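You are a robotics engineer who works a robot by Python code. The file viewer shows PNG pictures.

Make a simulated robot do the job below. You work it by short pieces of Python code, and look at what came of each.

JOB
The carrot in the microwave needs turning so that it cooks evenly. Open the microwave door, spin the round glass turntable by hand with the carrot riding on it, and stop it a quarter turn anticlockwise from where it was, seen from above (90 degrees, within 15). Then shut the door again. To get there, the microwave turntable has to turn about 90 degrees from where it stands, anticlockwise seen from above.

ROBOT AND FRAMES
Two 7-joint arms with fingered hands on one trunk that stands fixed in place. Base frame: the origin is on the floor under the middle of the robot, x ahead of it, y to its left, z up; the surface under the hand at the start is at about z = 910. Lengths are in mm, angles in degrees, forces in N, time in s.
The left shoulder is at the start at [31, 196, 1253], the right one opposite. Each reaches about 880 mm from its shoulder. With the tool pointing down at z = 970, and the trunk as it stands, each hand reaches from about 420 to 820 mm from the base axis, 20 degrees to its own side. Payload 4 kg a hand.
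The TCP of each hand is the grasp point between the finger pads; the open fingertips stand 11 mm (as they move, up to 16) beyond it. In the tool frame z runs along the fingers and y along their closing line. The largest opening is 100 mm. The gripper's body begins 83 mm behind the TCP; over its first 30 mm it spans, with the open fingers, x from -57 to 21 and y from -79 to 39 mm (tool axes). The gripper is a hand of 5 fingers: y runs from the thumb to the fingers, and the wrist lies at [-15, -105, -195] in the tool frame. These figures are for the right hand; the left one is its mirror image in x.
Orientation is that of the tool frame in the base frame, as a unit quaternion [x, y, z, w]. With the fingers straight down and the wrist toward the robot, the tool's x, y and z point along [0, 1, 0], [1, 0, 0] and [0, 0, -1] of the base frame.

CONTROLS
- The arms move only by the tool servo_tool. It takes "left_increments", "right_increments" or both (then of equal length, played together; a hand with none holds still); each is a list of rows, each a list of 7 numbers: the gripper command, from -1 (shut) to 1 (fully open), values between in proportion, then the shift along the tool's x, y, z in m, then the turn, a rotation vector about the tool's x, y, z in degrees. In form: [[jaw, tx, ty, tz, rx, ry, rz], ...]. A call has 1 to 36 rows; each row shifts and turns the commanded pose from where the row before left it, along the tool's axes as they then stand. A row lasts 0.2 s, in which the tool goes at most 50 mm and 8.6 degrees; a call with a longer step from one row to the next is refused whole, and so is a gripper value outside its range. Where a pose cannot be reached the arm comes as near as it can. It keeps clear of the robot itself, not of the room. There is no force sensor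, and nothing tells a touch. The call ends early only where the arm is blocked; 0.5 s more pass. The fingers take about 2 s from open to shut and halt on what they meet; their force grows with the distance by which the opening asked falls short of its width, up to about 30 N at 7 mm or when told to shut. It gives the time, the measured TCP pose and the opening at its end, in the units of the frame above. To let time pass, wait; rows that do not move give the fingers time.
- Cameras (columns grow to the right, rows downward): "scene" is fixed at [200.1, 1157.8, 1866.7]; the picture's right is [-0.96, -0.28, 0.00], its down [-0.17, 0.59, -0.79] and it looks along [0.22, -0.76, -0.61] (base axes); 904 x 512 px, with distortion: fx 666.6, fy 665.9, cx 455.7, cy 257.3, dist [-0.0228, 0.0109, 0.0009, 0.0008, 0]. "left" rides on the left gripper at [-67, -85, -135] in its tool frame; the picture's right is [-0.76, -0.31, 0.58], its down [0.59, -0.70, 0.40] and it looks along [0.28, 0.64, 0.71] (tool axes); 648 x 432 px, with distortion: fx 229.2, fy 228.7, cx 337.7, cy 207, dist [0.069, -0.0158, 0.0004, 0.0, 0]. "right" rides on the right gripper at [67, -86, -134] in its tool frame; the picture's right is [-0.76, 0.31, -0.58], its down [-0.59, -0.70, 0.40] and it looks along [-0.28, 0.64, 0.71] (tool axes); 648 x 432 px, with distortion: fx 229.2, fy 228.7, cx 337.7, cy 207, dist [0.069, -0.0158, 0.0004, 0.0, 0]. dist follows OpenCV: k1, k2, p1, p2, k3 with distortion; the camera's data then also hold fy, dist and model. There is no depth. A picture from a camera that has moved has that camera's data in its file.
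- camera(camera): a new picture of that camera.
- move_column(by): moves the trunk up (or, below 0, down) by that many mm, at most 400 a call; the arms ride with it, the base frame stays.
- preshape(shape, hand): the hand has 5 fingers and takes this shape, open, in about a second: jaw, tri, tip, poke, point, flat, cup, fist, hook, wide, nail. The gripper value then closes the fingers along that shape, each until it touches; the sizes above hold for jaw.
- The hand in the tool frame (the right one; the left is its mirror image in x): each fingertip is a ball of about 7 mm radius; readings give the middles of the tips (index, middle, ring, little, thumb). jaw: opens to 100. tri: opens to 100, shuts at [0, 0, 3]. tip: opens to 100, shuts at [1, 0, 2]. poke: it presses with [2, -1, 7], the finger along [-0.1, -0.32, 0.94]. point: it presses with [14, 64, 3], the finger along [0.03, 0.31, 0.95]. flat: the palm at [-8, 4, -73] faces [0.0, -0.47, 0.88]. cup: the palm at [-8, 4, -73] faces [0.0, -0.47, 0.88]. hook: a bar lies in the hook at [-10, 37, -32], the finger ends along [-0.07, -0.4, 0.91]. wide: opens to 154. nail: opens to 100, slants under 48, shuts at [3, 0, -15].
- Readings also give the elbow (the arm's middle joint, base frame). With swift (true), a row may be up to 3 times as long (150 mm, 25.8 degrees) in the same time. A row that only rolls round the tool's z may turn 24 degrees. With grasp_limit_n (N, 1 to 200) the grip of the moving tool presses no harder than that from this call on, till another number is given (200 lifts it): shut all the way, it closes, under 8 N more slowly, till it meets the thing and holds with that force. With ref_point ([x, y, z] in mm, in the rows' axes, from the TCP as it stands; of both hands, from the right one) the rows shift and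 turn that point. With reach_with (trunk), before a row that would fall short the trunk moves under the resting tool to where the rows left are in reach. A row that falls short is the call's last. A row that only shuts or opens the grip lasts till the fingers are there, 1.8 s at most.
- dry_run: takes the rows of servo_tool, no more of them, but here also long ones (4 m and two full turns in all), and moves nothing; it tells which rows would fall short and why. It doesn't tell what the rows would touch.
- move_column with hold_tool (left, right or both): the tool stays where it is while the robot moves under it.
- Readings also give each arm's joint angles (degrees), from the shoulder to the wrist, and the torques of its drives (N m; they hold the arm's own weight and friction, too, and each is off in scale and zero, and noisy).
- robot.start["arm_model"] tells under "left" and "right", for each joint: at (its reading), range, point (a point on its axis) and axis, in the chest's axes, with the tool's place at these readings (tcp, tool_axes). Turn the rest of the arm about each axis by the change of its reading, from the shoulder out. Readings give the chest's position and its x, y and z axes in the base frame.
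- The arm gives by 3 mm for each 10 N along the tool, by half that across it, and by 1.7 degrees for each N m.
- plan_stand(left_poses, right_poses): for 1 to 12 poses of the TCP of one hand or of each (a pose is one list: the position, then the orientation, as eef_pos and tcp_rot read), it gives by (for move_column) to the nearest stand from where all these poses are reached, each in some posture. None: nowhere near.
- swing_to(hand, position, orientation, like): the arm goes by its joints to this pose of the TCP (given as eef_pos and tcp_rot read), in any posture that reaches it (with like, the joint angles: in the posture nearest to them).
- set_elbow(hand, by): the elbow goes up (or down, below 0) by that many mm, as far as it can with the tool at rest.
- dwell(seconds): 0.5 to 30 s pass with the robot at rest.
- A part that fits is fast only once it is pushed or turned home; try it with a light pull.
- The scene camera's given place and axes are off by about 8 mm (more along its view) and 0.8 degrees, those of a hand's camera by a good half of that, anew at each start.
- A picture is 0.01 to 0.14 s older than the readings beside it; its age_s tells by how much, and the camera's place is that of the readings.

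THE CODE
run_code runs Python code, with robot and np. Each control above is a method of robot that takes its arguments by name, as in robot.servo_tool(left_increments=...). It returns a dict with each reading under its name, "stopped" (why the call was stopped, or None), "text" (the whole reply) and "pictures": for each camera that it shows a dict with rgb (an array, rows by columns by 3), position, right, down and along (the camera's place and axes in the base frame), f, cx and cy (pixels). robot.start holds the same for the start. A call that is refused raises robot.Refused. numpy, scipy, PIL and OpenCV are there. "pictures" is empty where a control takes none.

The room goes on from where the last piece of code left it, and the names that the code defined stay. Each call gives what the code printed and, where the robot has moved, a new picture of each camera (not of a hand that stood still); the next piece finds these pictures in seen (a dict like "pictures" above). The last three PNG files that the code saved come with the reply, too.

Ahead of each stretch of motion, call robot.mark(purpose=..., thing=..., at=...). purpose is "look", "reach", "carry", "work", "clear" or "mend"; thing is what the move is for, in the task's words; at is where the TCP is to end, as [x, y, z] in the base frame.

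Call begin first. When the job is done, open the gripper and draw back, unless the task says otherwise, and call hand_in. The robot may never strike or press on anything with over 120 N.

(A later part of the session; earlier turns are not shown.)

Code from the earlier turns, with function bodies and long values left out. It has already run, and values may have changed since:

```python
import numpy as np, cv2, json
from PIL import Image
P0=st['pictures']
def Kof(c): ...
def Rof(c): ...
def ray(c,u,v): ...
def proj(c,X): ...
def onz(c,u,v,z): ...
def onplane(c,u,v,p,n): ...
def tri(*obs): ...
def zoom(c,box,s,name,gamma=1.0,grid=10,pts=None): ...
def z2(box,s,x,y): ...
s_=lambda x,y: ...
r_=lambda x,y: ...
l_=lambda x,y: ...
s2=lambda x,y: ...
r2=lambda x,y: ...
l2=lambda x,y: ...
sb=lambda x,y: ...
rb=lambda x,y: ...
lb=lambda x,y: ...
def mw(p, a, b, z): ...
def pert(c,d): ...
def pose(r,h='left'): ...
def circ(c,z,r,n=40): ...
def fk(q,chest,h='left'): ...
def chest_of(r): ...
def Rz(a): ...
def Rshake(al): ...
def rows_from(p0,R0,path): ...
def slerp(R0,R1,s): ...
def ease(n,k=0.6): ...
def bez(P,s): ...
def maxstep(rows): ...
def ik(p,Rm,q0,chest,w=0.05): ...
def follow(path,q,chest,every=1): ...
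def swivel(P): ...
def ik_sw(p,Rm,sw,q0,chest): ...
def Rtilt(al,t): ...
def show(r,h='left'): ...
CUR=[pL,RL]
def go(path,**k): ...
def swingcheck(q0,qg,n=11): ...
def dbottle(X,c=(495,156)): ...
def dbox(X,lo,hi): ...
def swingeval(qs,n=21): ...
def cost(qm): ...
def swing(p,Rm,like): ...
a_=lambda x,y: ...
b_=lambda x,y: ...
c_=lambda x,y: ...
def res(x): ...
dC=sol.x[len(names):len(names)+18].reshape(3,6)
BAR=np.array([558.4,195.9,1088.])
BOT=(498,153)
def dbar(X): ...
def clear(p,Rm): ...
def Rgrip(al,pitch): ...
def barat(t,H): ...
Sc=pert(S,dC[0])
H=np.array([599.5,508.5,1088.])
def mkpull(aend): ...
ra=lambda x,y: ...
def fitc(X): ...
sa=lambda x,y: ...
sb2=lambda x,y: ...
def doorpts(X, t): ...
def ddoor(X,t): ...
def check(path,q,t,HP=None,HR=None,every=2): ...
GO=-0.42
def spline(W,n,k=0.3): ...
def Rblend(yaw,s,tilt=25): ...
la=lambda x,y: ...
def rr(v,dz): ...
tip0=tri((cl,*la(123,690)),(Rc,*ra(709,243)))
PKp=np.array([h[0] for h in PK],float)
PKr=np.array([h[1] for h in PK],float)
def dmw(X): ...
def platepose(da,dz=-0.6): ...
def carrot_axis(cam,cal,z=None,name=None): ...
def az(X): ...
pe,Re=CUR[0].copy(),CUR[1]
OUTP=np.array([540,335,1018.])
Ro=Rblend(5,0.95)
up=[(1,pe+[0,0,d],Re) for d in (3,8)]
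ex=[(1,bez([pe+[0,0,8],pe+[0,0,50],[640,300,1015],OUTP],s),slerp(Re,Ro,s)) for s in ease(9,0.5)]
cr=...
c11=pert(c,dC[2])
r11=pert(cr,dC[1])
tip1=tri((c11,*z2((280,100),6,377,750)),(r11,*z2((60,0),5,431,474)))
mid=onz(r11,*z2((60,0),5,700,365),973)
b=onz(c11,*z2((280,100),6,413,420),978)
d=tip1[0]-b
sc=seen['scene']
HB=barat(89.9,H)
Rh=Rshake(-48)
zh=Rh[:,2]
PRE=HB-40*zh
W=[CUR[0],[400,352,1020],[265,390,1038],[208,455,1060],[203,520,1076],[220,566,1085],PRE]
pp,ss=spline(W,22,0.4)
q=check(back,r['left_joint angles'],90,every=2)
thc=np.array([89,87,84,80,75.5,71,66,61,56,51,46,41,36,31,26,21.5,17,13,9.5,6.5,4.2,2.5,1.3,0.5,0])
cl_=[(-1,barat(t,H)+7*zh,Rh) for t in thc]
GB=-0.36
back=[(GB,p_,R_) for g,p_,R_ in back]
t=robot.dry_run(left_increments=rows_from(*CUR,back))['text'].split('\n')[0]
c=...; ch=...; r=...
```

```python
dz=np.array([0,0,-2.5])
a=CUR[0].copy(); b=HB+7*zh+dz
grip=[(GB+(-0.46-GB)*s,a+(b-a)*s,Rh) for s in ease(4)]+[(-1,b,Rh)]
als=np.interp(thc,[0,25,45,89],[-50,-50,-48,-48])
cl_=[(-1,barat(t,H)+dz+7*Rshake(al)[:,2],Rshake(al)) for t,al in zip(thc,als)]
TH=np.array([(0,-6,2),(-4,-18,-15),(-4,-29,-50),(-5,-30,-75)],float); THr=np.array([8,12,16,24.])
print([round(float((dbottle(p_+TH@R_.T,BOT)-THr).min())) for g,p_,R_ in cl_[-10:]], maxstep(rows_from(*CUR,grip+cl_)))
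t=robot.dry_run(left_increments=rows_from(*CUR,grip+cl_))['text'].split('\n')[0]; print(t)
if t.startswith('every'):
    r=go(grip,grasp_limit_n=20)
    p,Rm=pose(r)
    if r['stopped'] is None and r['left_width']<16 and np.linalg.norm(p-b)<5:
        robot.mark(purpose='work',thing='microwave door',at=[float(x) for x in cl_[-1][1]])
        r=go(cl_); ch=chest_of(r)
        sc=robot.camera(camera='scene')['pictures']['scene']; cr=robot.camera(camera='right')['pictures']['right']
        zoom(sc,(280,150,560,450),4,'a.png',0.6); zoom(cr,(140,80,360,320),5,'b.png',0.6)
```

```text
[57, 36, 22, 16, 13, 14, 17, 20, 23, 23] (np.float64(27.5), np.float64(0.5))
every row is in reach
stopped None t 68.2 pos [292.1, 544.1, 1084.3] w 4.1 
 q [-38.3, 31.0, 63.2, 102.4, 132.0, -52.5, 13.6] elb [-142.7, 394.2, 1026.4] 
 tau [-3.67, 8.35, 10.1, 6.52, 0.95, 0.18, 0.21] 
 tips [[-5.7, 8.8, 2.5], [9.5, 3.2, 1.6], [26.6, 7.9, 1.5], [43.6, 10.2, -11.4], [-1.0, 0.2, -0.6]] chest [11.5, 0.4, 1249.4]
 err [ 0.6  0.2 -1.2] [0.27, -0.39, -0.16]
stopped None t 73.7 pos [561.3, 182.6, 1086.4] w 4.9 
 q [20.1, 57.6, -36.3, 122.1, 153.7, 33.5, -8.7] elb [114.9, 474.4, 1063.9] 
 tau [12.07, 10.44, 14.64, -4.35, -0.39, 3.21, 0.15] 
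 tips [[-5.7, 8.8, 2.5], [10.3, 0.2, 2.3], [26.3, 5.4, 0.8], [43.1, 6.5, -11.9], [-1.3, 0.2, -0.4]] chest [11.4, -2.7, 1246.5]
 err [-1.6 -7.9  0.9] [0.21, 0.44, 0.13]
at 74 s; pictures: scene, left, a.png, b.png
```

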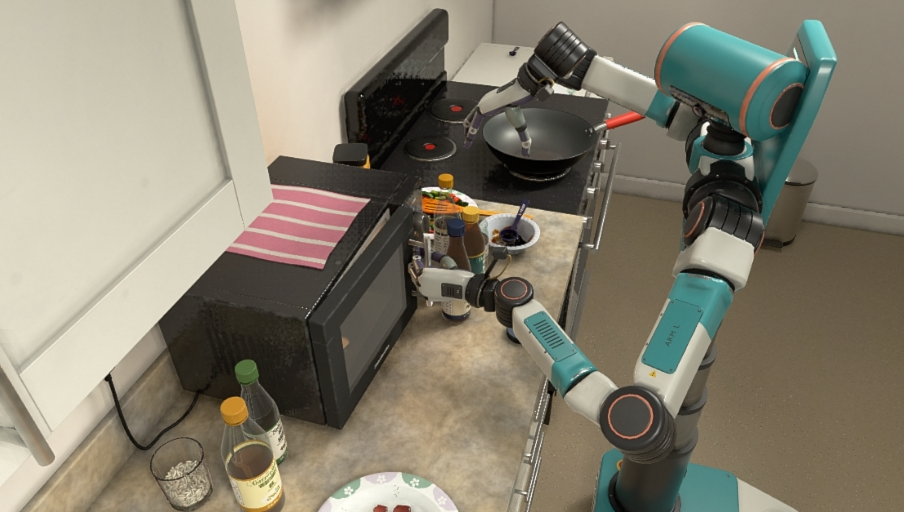

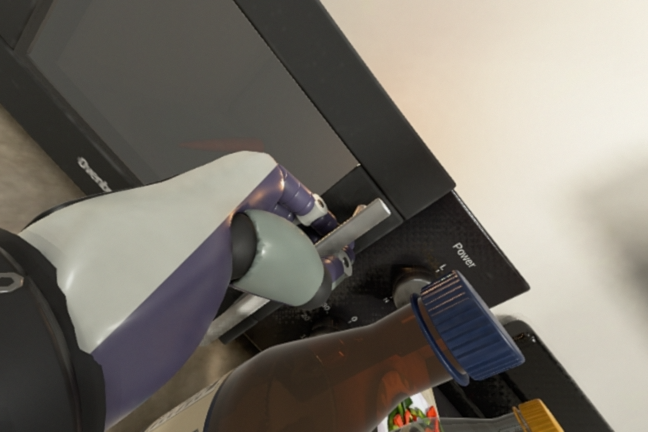

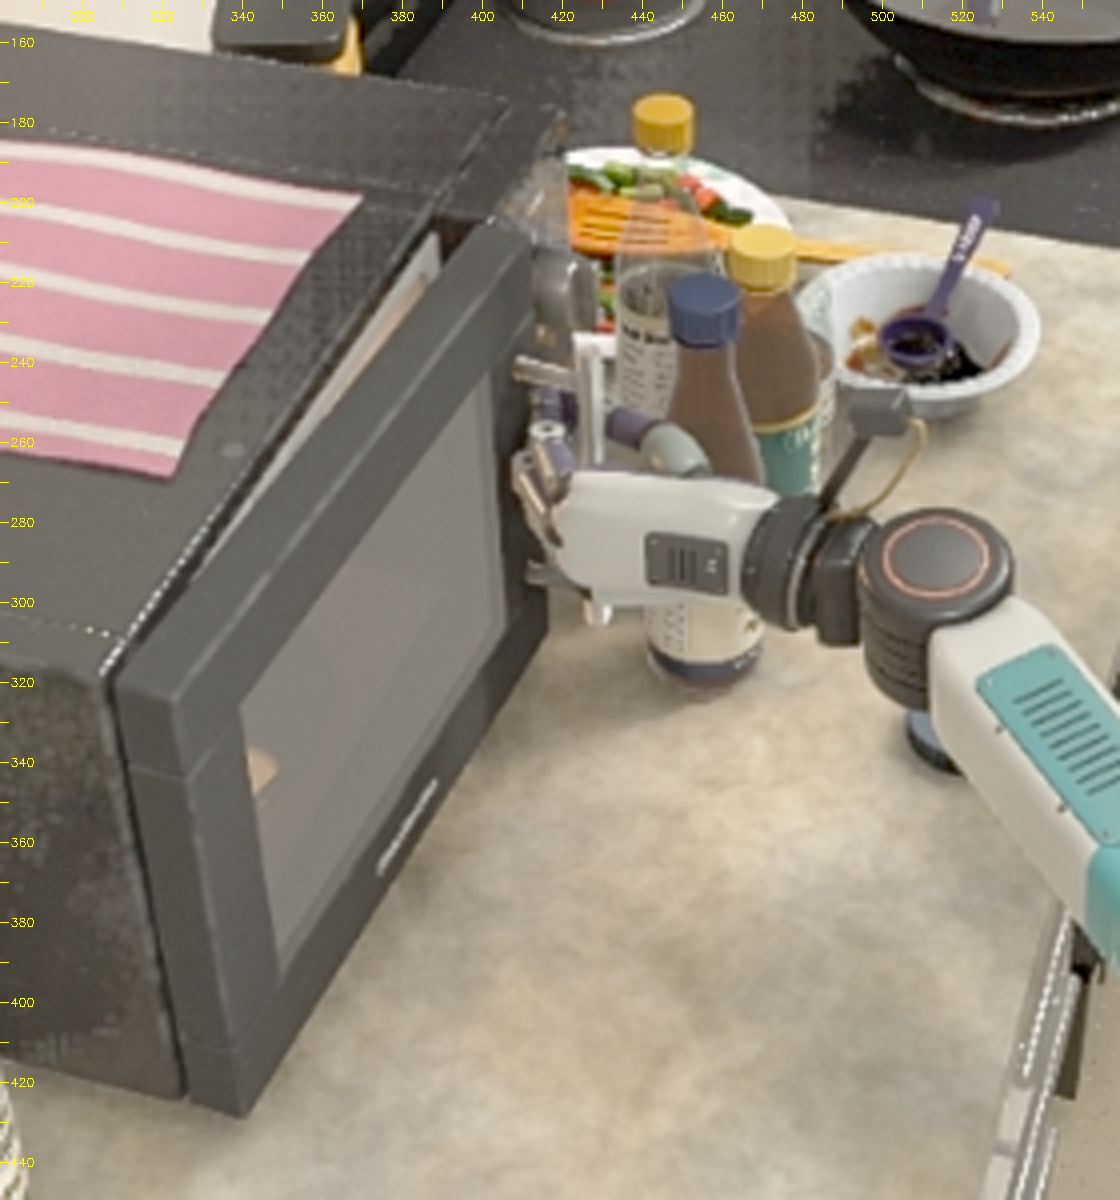

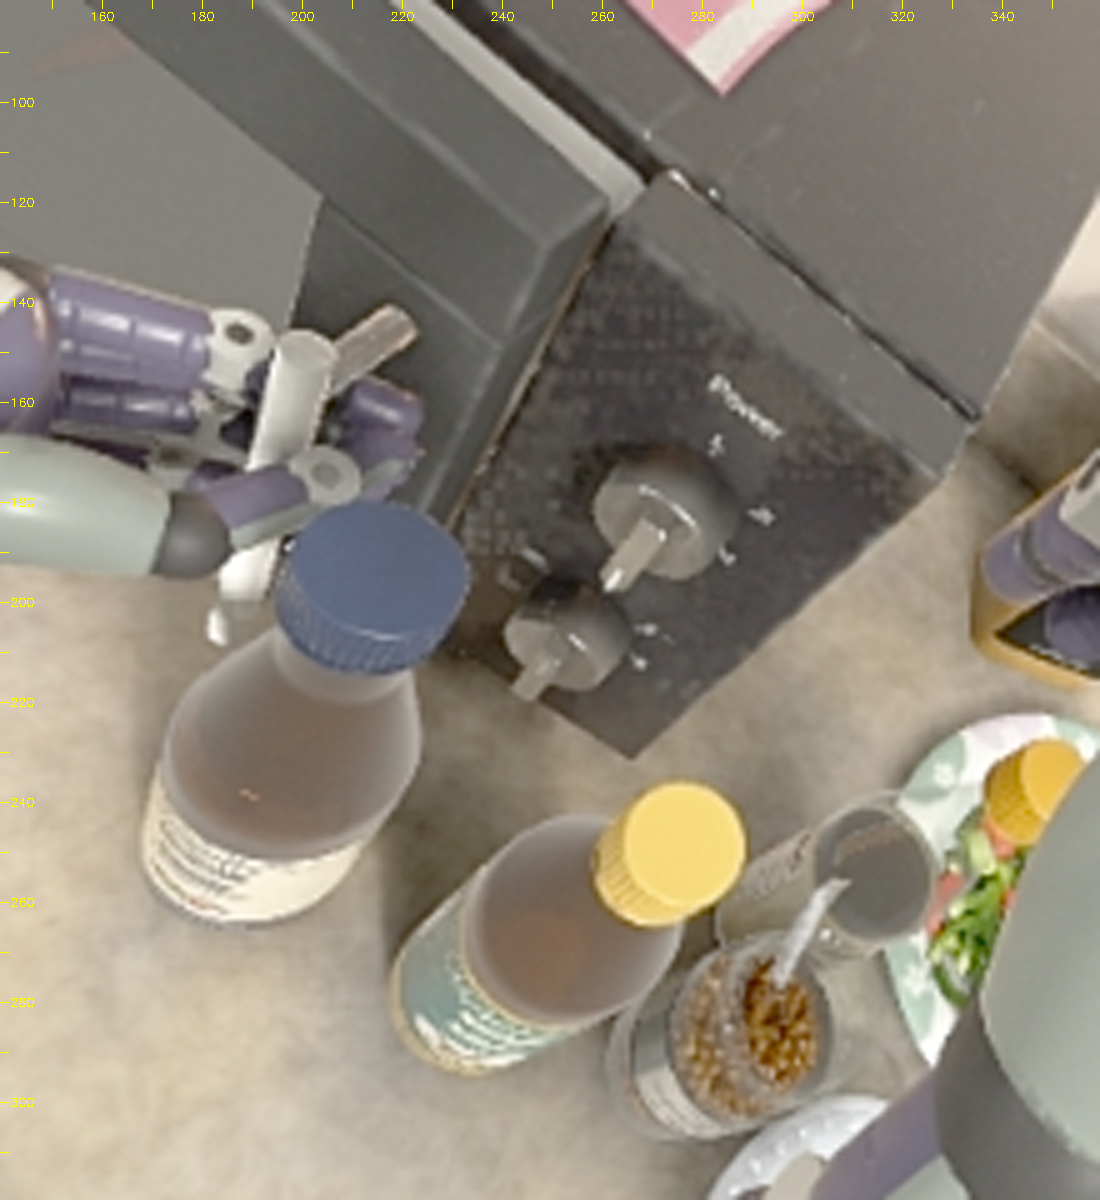

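```python
r12=pert(cr,dC[1]); l12=pert(seen['left'],dC[2]); p,Rm=pose(r)
zb=lambda x,y:z2((140,80),5,x,y)
R0c=pert(P0['right'],dC[1])
ht=onz(r12,*zb(304,352),1137); h0=onz(R0c,*zb(380,318),1137); k1=onplane(r12,*zb(716,443),[597,0,0],[1,0,0]); k0=onplane(R0c,*zb(724,450),[597,0,0],[1,0,0])
print('handle now',ht,'start',h0,'ref',k1,k0)
print('door corner',onz(r12,*zb(543,247),1177.4),onz(R0c,*zb(603,213),1177.4),' body seam',onz(r12,*zb(647,133),1179),onz(R0c,*zb(653,137),1179))
print('scene',onz(Sc,*s_(519,231)[1:],1177.4),onz(Sc,*s_(483,228)[1:],1177.4))
print('bar in tool',Rm.T@(np.r_[ht[:2],p[2]]-p)); print(p+np.array(r['left_fingertips'])@Rm.T)
zoom(seen['left'],(280,170,420,310),8,'a.png',0.6)
```

```text
handle now [ 537.1  200.1 1137. ] start [ 558.6  196.4 1137. ] ref [ 597.   114.4 1132.4] [ 597.   112.7 1132.1]
door corner [ 574.2  173.2 1177.4] [ 596.2  170.8 1177.4]  body seam [ 629.7  176.7 1179. ] [ 629.5  175.8 1179. ]
scene [ 581.4  170.4 1177.4] [ 598.5  172.7 1177.4]
bar in tool [  0.2  -7.2 -29. ]
[[ 569.7  186.3 1092. ]
 [ 562.9  181.  1076.1]
 [ 565.7  185.6 1060.1]
 [ 558.3  196.  1043.4]
 [ 561.2  183.  1087.7]]
at 74 s; pictures: a.png
```

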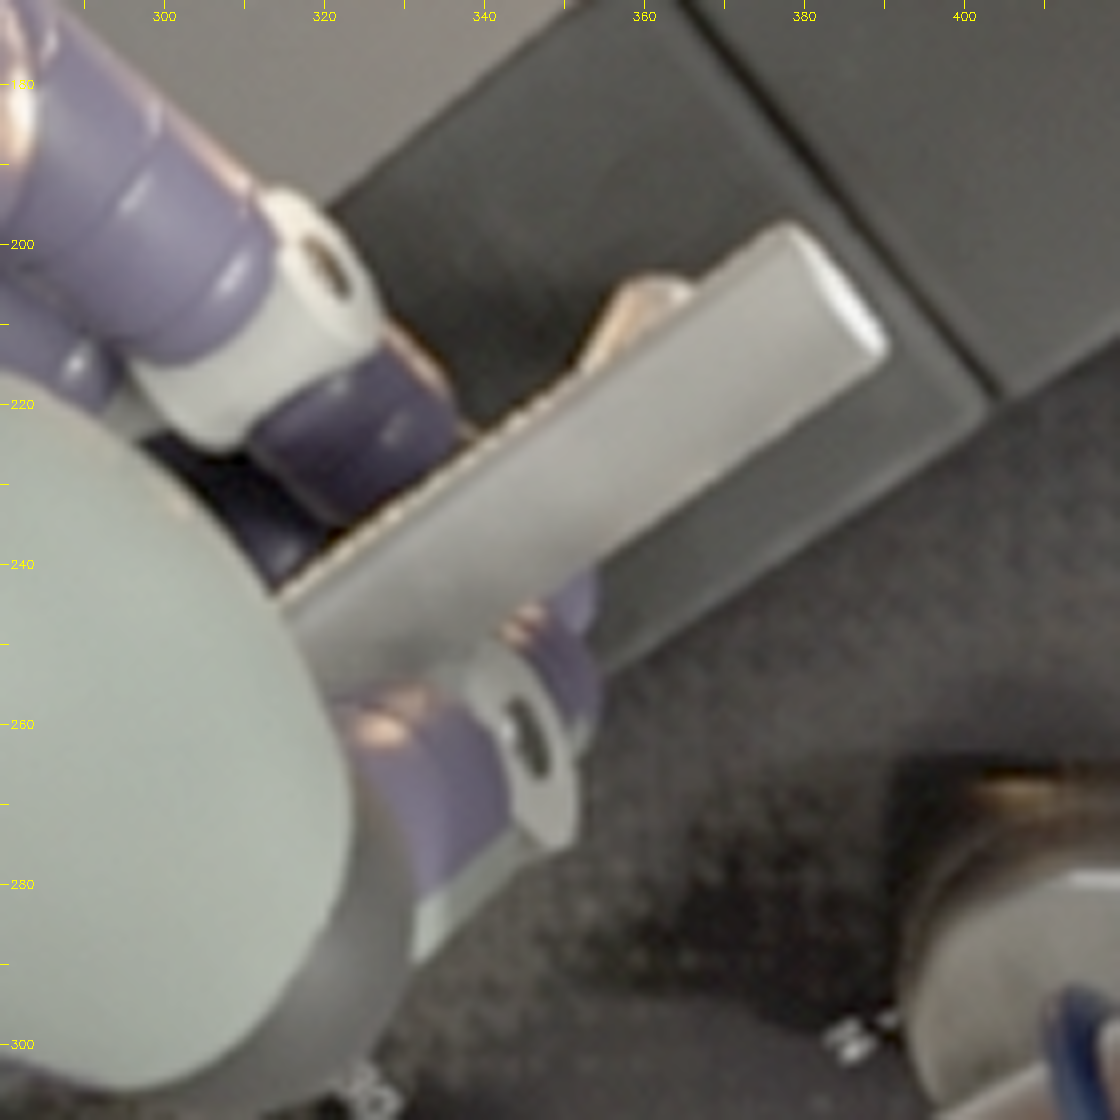

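```python
Re=CUR[1]; z_=CUR[0][2]
push=[(-1,np.array([x,y,z_]),Re) for x,y in ((565,186.5),(569,183.5),(573.5,182),(577.5,181),(580.5,180.5),(582.5,180.5),(583.5,180.5))]
t=robot.dry_run(left_increments=rows_from(*CUR,push))['text'].split('\n')[0]; print(t)
if t.startswith('every'):
    robot.mark(purpose='work',thing='microwave door',at=[583.5,180.5,float(z_)])
    r=go(push); ch=chest_of(r)
    sc=robot.camera(camera='scene')['pictures']['scene']; cr=robot.camera(camera='right')['pictures']['right']
    zoom(sc,(280,150,560,450),4,'a.png',0.6); zoom(cr,(140,80,360,320),5,'b.png',0.6)
```

```text
every row is in reach
stopped None t 75.2 pos [580.3, 177.3, 1084.1] w 4.3 
 q [24.2, 55.0, -38.8, 118.6, 155.2, 32.9, -10.7] elb [133.1, 467.5, 1058.3] 
 tau [15.41, 8.02, 14.17, 0.86, -0.56, 1.16, 0.15] 
 tips [[-5.6, 10.2, 2.2], [10.0, 2.3, 2.3], [26.3, 5.4, 0.8], [43.1, 6.5, -11.9], [-1.1, 1.3, -0.1]] chest [11.9, -0.3, 1246.9]
 err [-3.2 -3.2 -1.4] [0.21, 0.44, 0.13]
at 75 s; pictures: scene, left, a.png, b.png
```

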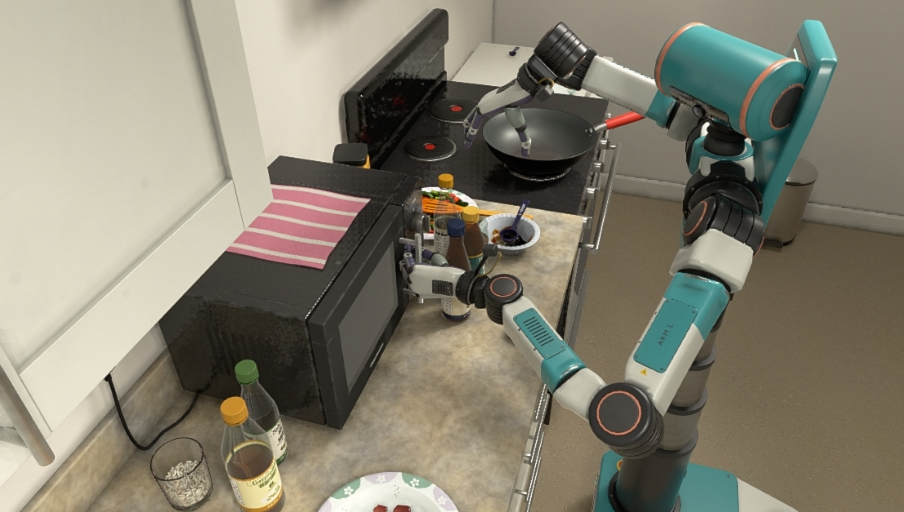

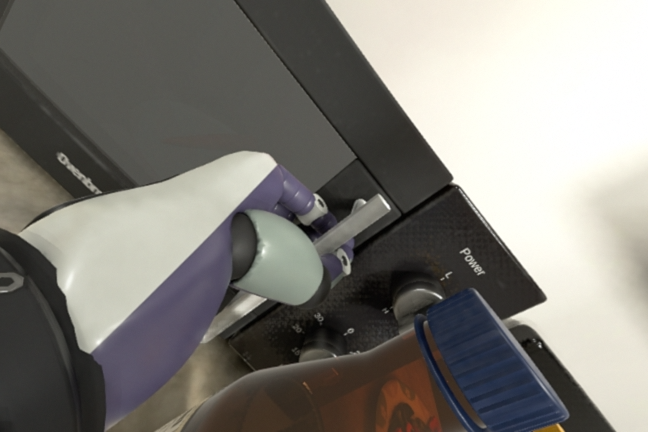

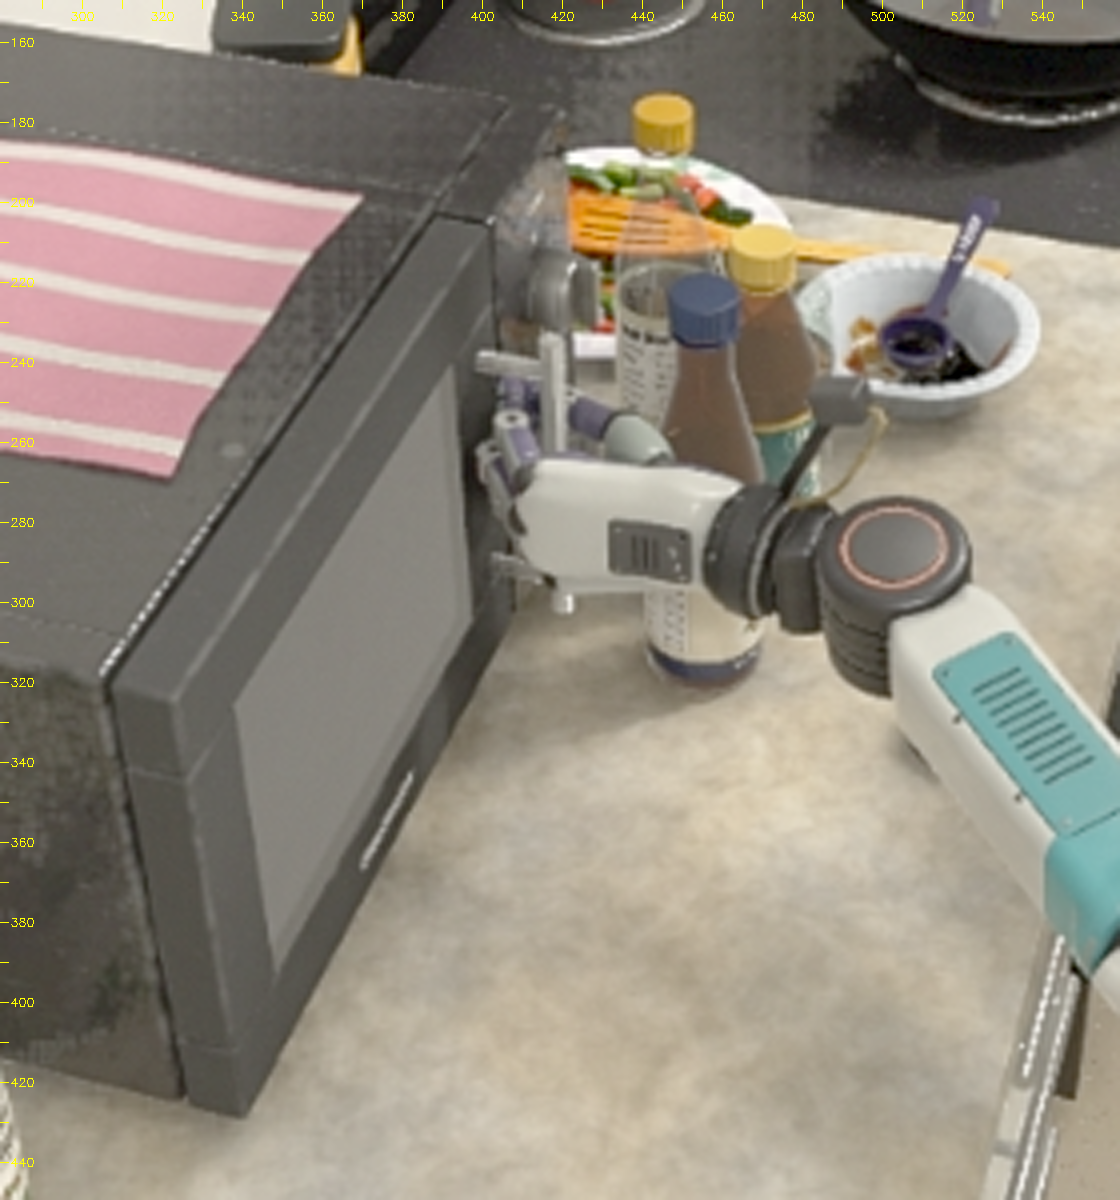

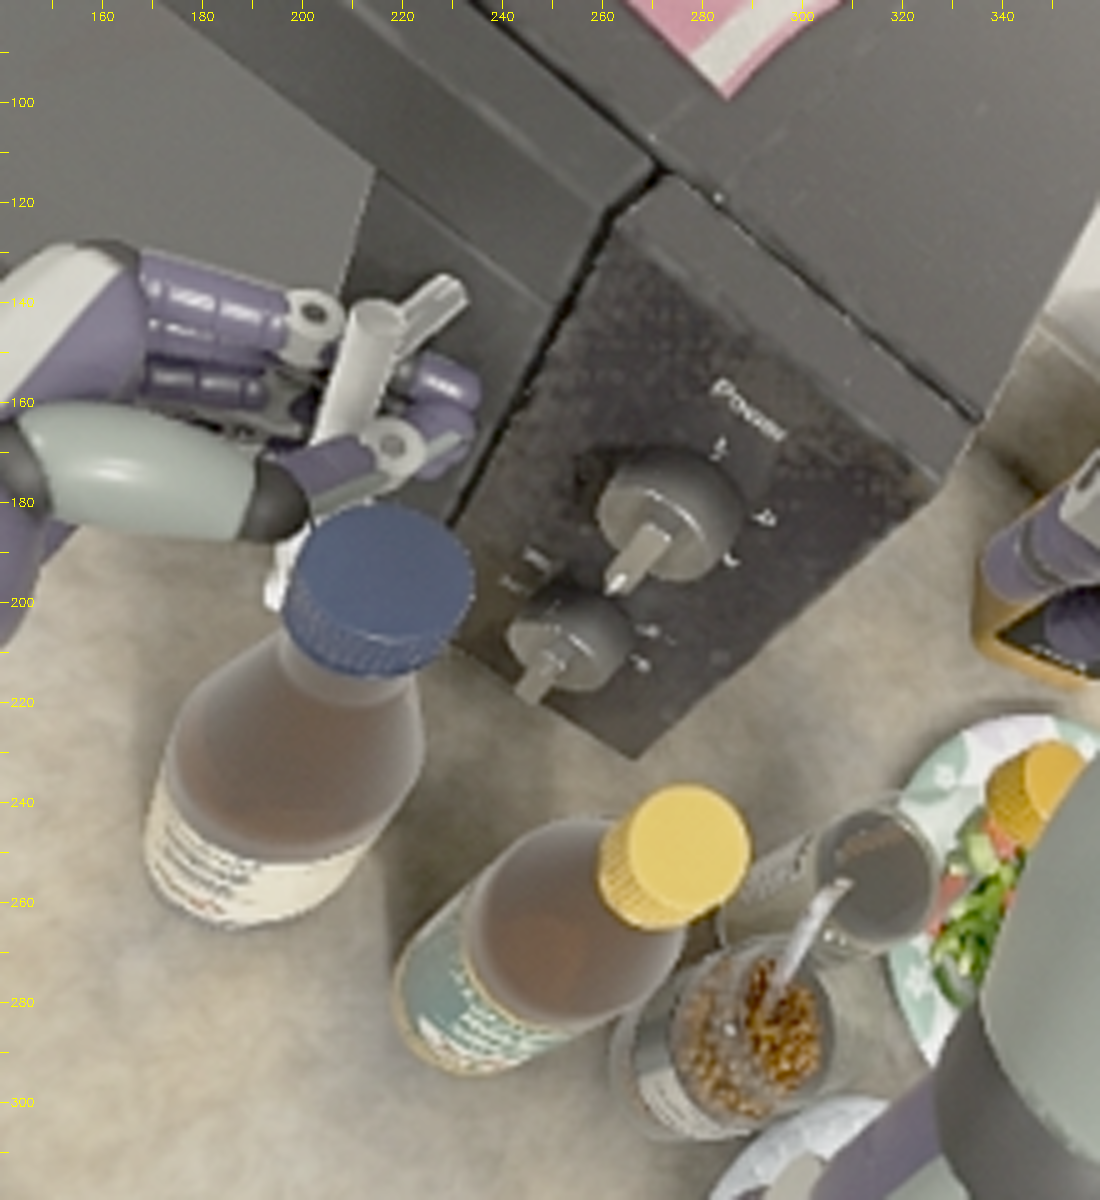

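```python
z_=CUR[0][2]; zz=Re[:,2]; yy=Re[:,1]
base=np.array([BAR[0],BAR[1],z_])-1.0*yy
rel=[(g,np.array([x,y,z_]),Re) for g,x,y in ((-0.88,579.5,179.5),(-0.74,574.5,181.5),(-0.6,569.5,184))]
pq=base+11*zz
rel+=[(-0.42,pq,Re),(-0.42,pq,Re)]+[(-0.42,base+d*zz,Re) for d in (3,-10,-27,-47)]
END=np.array([450,335,1120.]); s0=base-47*zz
rel+=[(min(1,-0.42+2.2*s),bez([s0,s0-50*zz,END],s),Re) for s in (0.2,0.4,0.58,0.74,0.87,0.96,1.0)]+[(1,END,Re)]
print(maxstep(rows_from(*CUR,rel)),[np.round(clear(p_,R_)).tolist() for g,p_,R_ in rel[4::2]])
follow(rel,r['left_joint angles'],ch,4)
t=robot.dry_run(left_increments=rows_from(*CUR,rel))['text'].split('\n')[0]; print(t)
if t.startswith('every'):
    robot.mark(purpose='clear',thing='microwave door handle',at=[float(x) for x in END])
    r=go(rel); ch=chest_of(r)
    sc=robot.camera(camera='scene')['pictures']['scene']; cr=robot.camera(camera='right')['pictures']['right']
    Image.fromarray(np.hstack([P0['right']['rgb'][:,:400],cr['rgb'][:,:400]])).resize((1600,864),Image.LANCZOS).save('c.png')
    zoom(sc,(280,150,560,450),4,'a.png',0.6)
    cl2=robot.camera(camera='left')['pictures']['left']; zoom(cl2,(240,80,520,300),4,'b.png',0.6)
```

```text
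(np.float64(24.0), np.float64(0.0)) [[12.0, 2.0, 12.0], [15.0, 15.0, 11.0], [31.0, 39.0, 35.0], [68.0, 67.0, 77.0], [110.0, 94.0, 121.0], [142.0, 113.0, 153.0], [149.0, 117.0, 159.0]]
0 [ 580.  180. 1086.] [ 24.  55. -38. 119. 155.  32. -10.] e 0.0 elb [ 131.  467. 1058.] wr [ 374.  261. 1070.]
4 [ 565.  187. 1086.] [ 20.  57. -36. 121. 153.  32.  -8.] e 0.0 elb [ 117.  475. 1064.] wr [ 359.  269. 1070.]
8 [ 527.  231. 1086.] [  5.  66. -24. 125. 146.  29.   3.] e 0.0 elb [  67.  503. 1095.] wr [ 321.  313. 1070.]
12 [ 473.  303. 1104.] [-34.  66.  17. 129. 138.  16.  14.] e 0.0 elb [ -22.  514. 1125.] wr [ 267.  385. 1089.]
16 [ 450.  335. 1120.] [-46.  62.  33. 129. 140.   9.  14.] e 0.0 elb [ -60.  507. 1130.] wr [ 244.  417. 1105.]
every row is in reach
stopped None t 79.1 pos [450.0, 335.1, 1120.4] w 99.9 
 q [-47.9, 63.5, 33.7, 129.5, 134.0, 9.9, 21.2] elb [-58.5, 514.0, 1141.6] 
 tau [4.09, 6.43, 10.29, 4.49, -0.27, 0.46, 0.0] 
 tips [[-6.7, 55.6, -0.4], [11.3, 57.5, 3.7], [28.5, 56.7, -0.4], [44.1, 52.9, -20.0], [-0.1, -57.6, 3.1]] chest [11.0, -0.2, 1247.5]
 err [0.  0.1 0.4] [0.07, 0.15, -0.01]
at 79 s; pictures: scene, left, c.png, a.png, b.png
```

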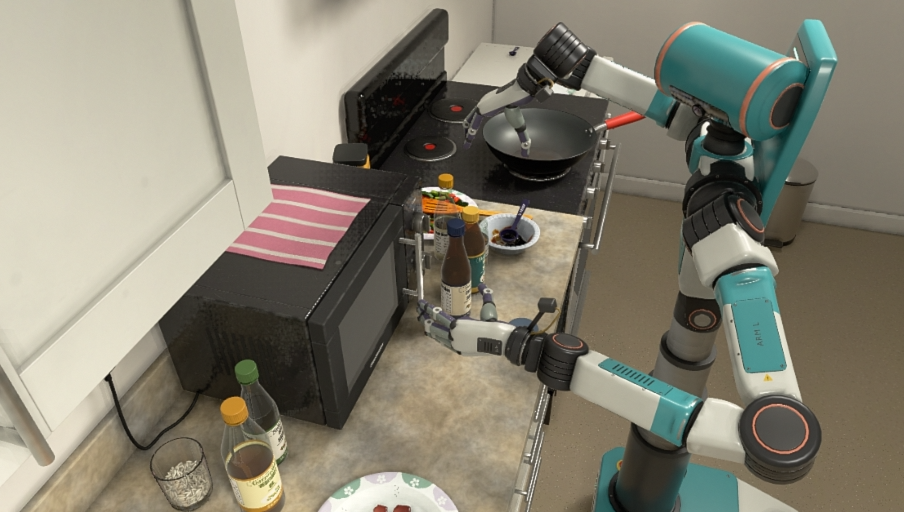

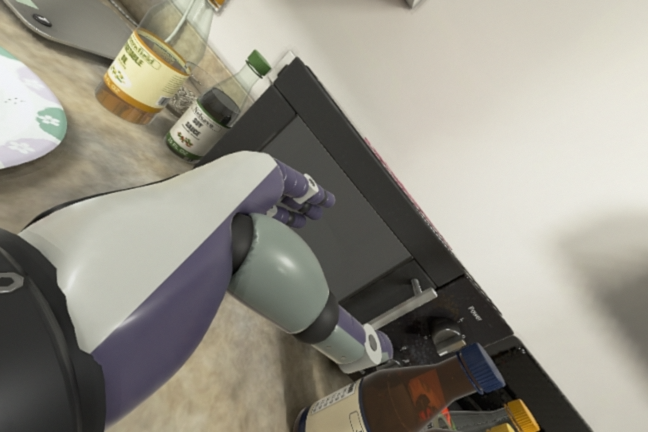

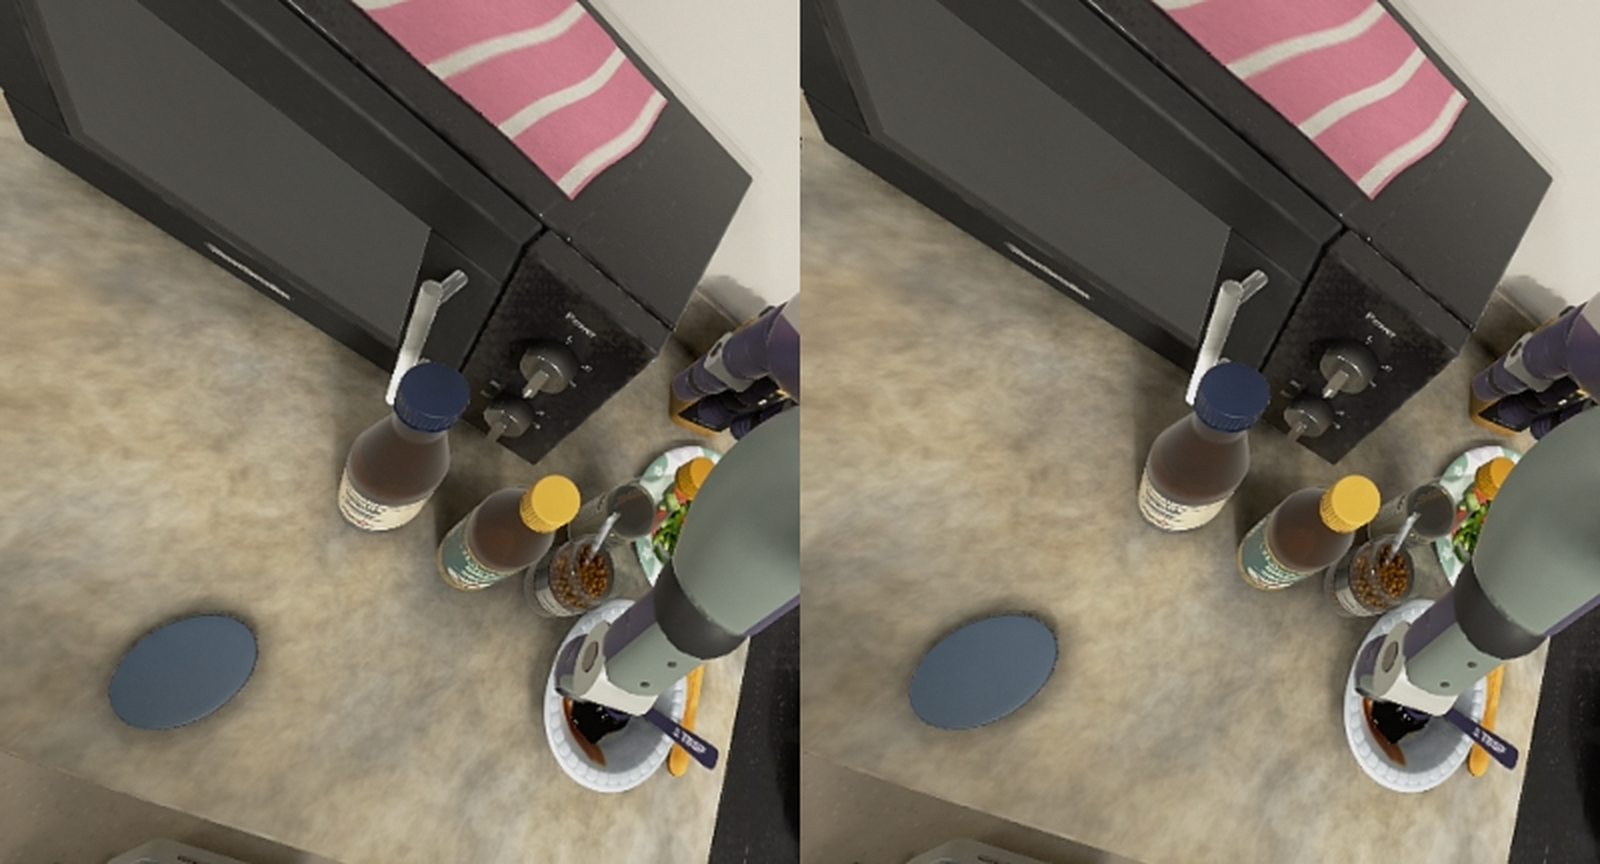

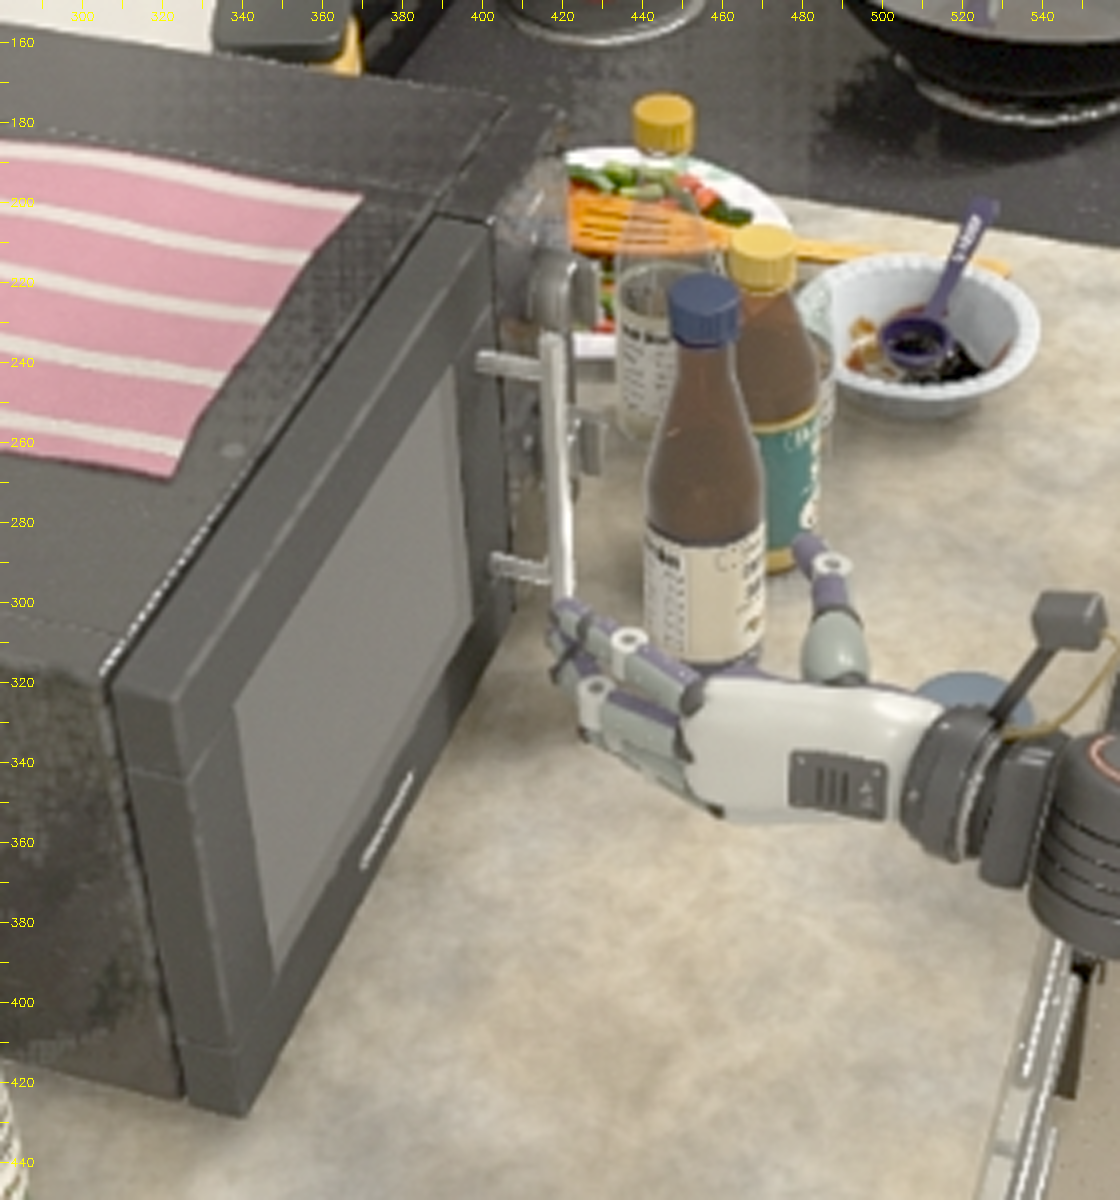

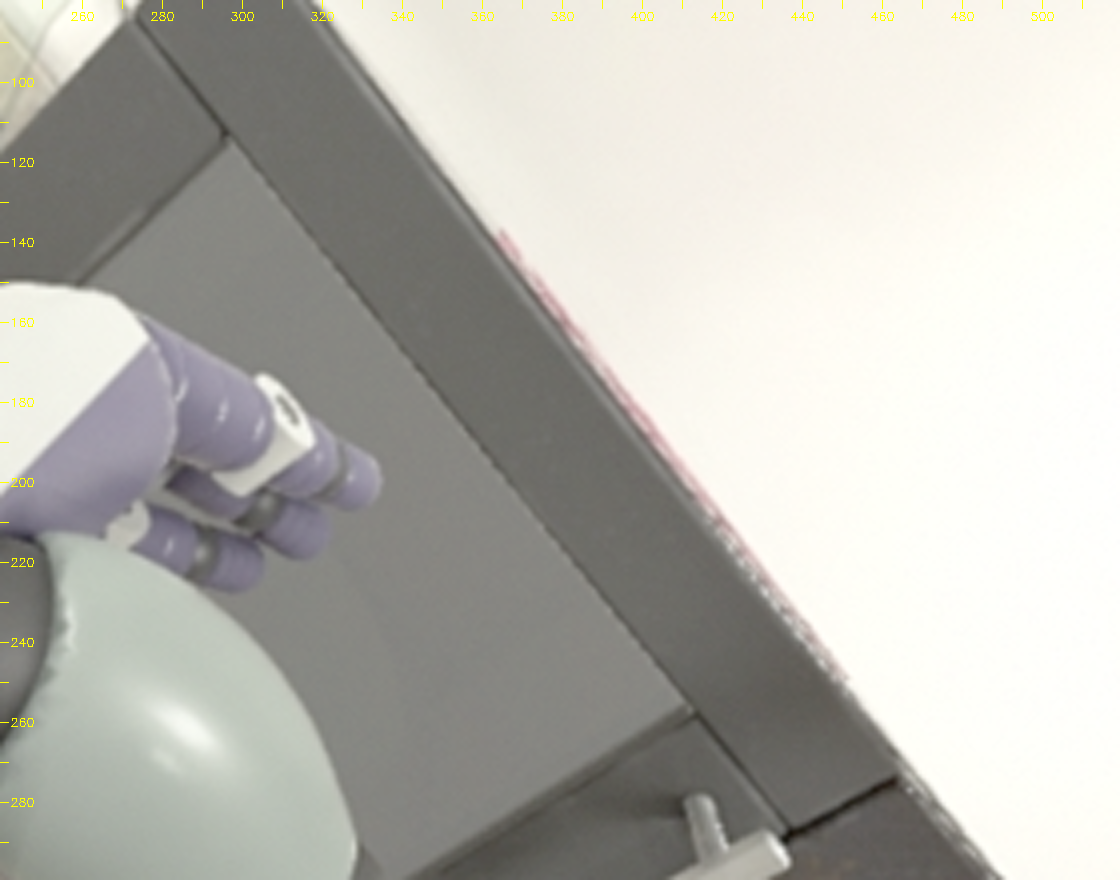

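```python
ims=[robot.camera(camera='right')['pictures']['right']['rgb'].astype(float) for _ in range(4)]
def red(im):
    d=cv2.GaussianBlur(im[...,0]-im[...,1],(0,0),1.2)[30:150,90:230]; d=d-np.median(d)
    return cv2.resize(np.clip(60+d*40,0,255).astype(np.uint8),None,fx=5,fy=5,interpolation=cv2.INTER_CUBIC)
ref=cv2.resize(cv2.cvtColor(r11['rgb'][30:150,90:230],cv2.COLOR_RGB2HSV)[...,1],None,fx=5,fy=5)
Image.fromarray(np.hstack([red(np.mean(ims,0)),ref])).save('a.png')
```

```text
at 79 s; pictures: a.png
```

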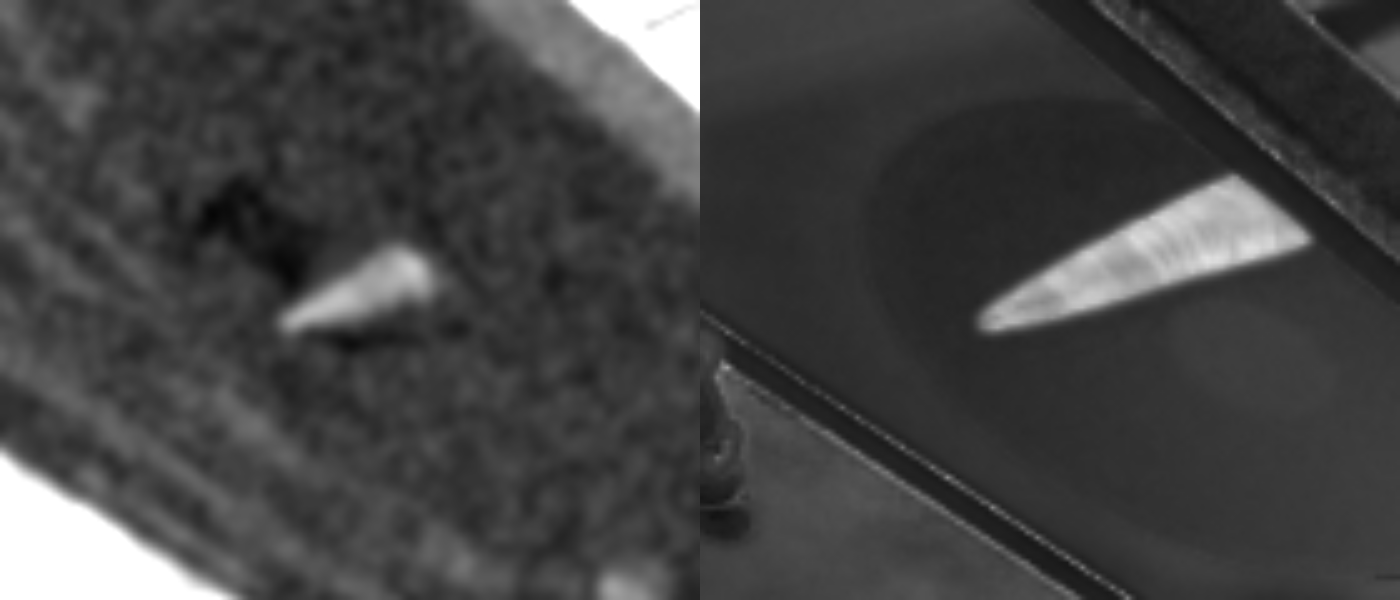

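Request:
hand_in()

```text
Handed in.
```

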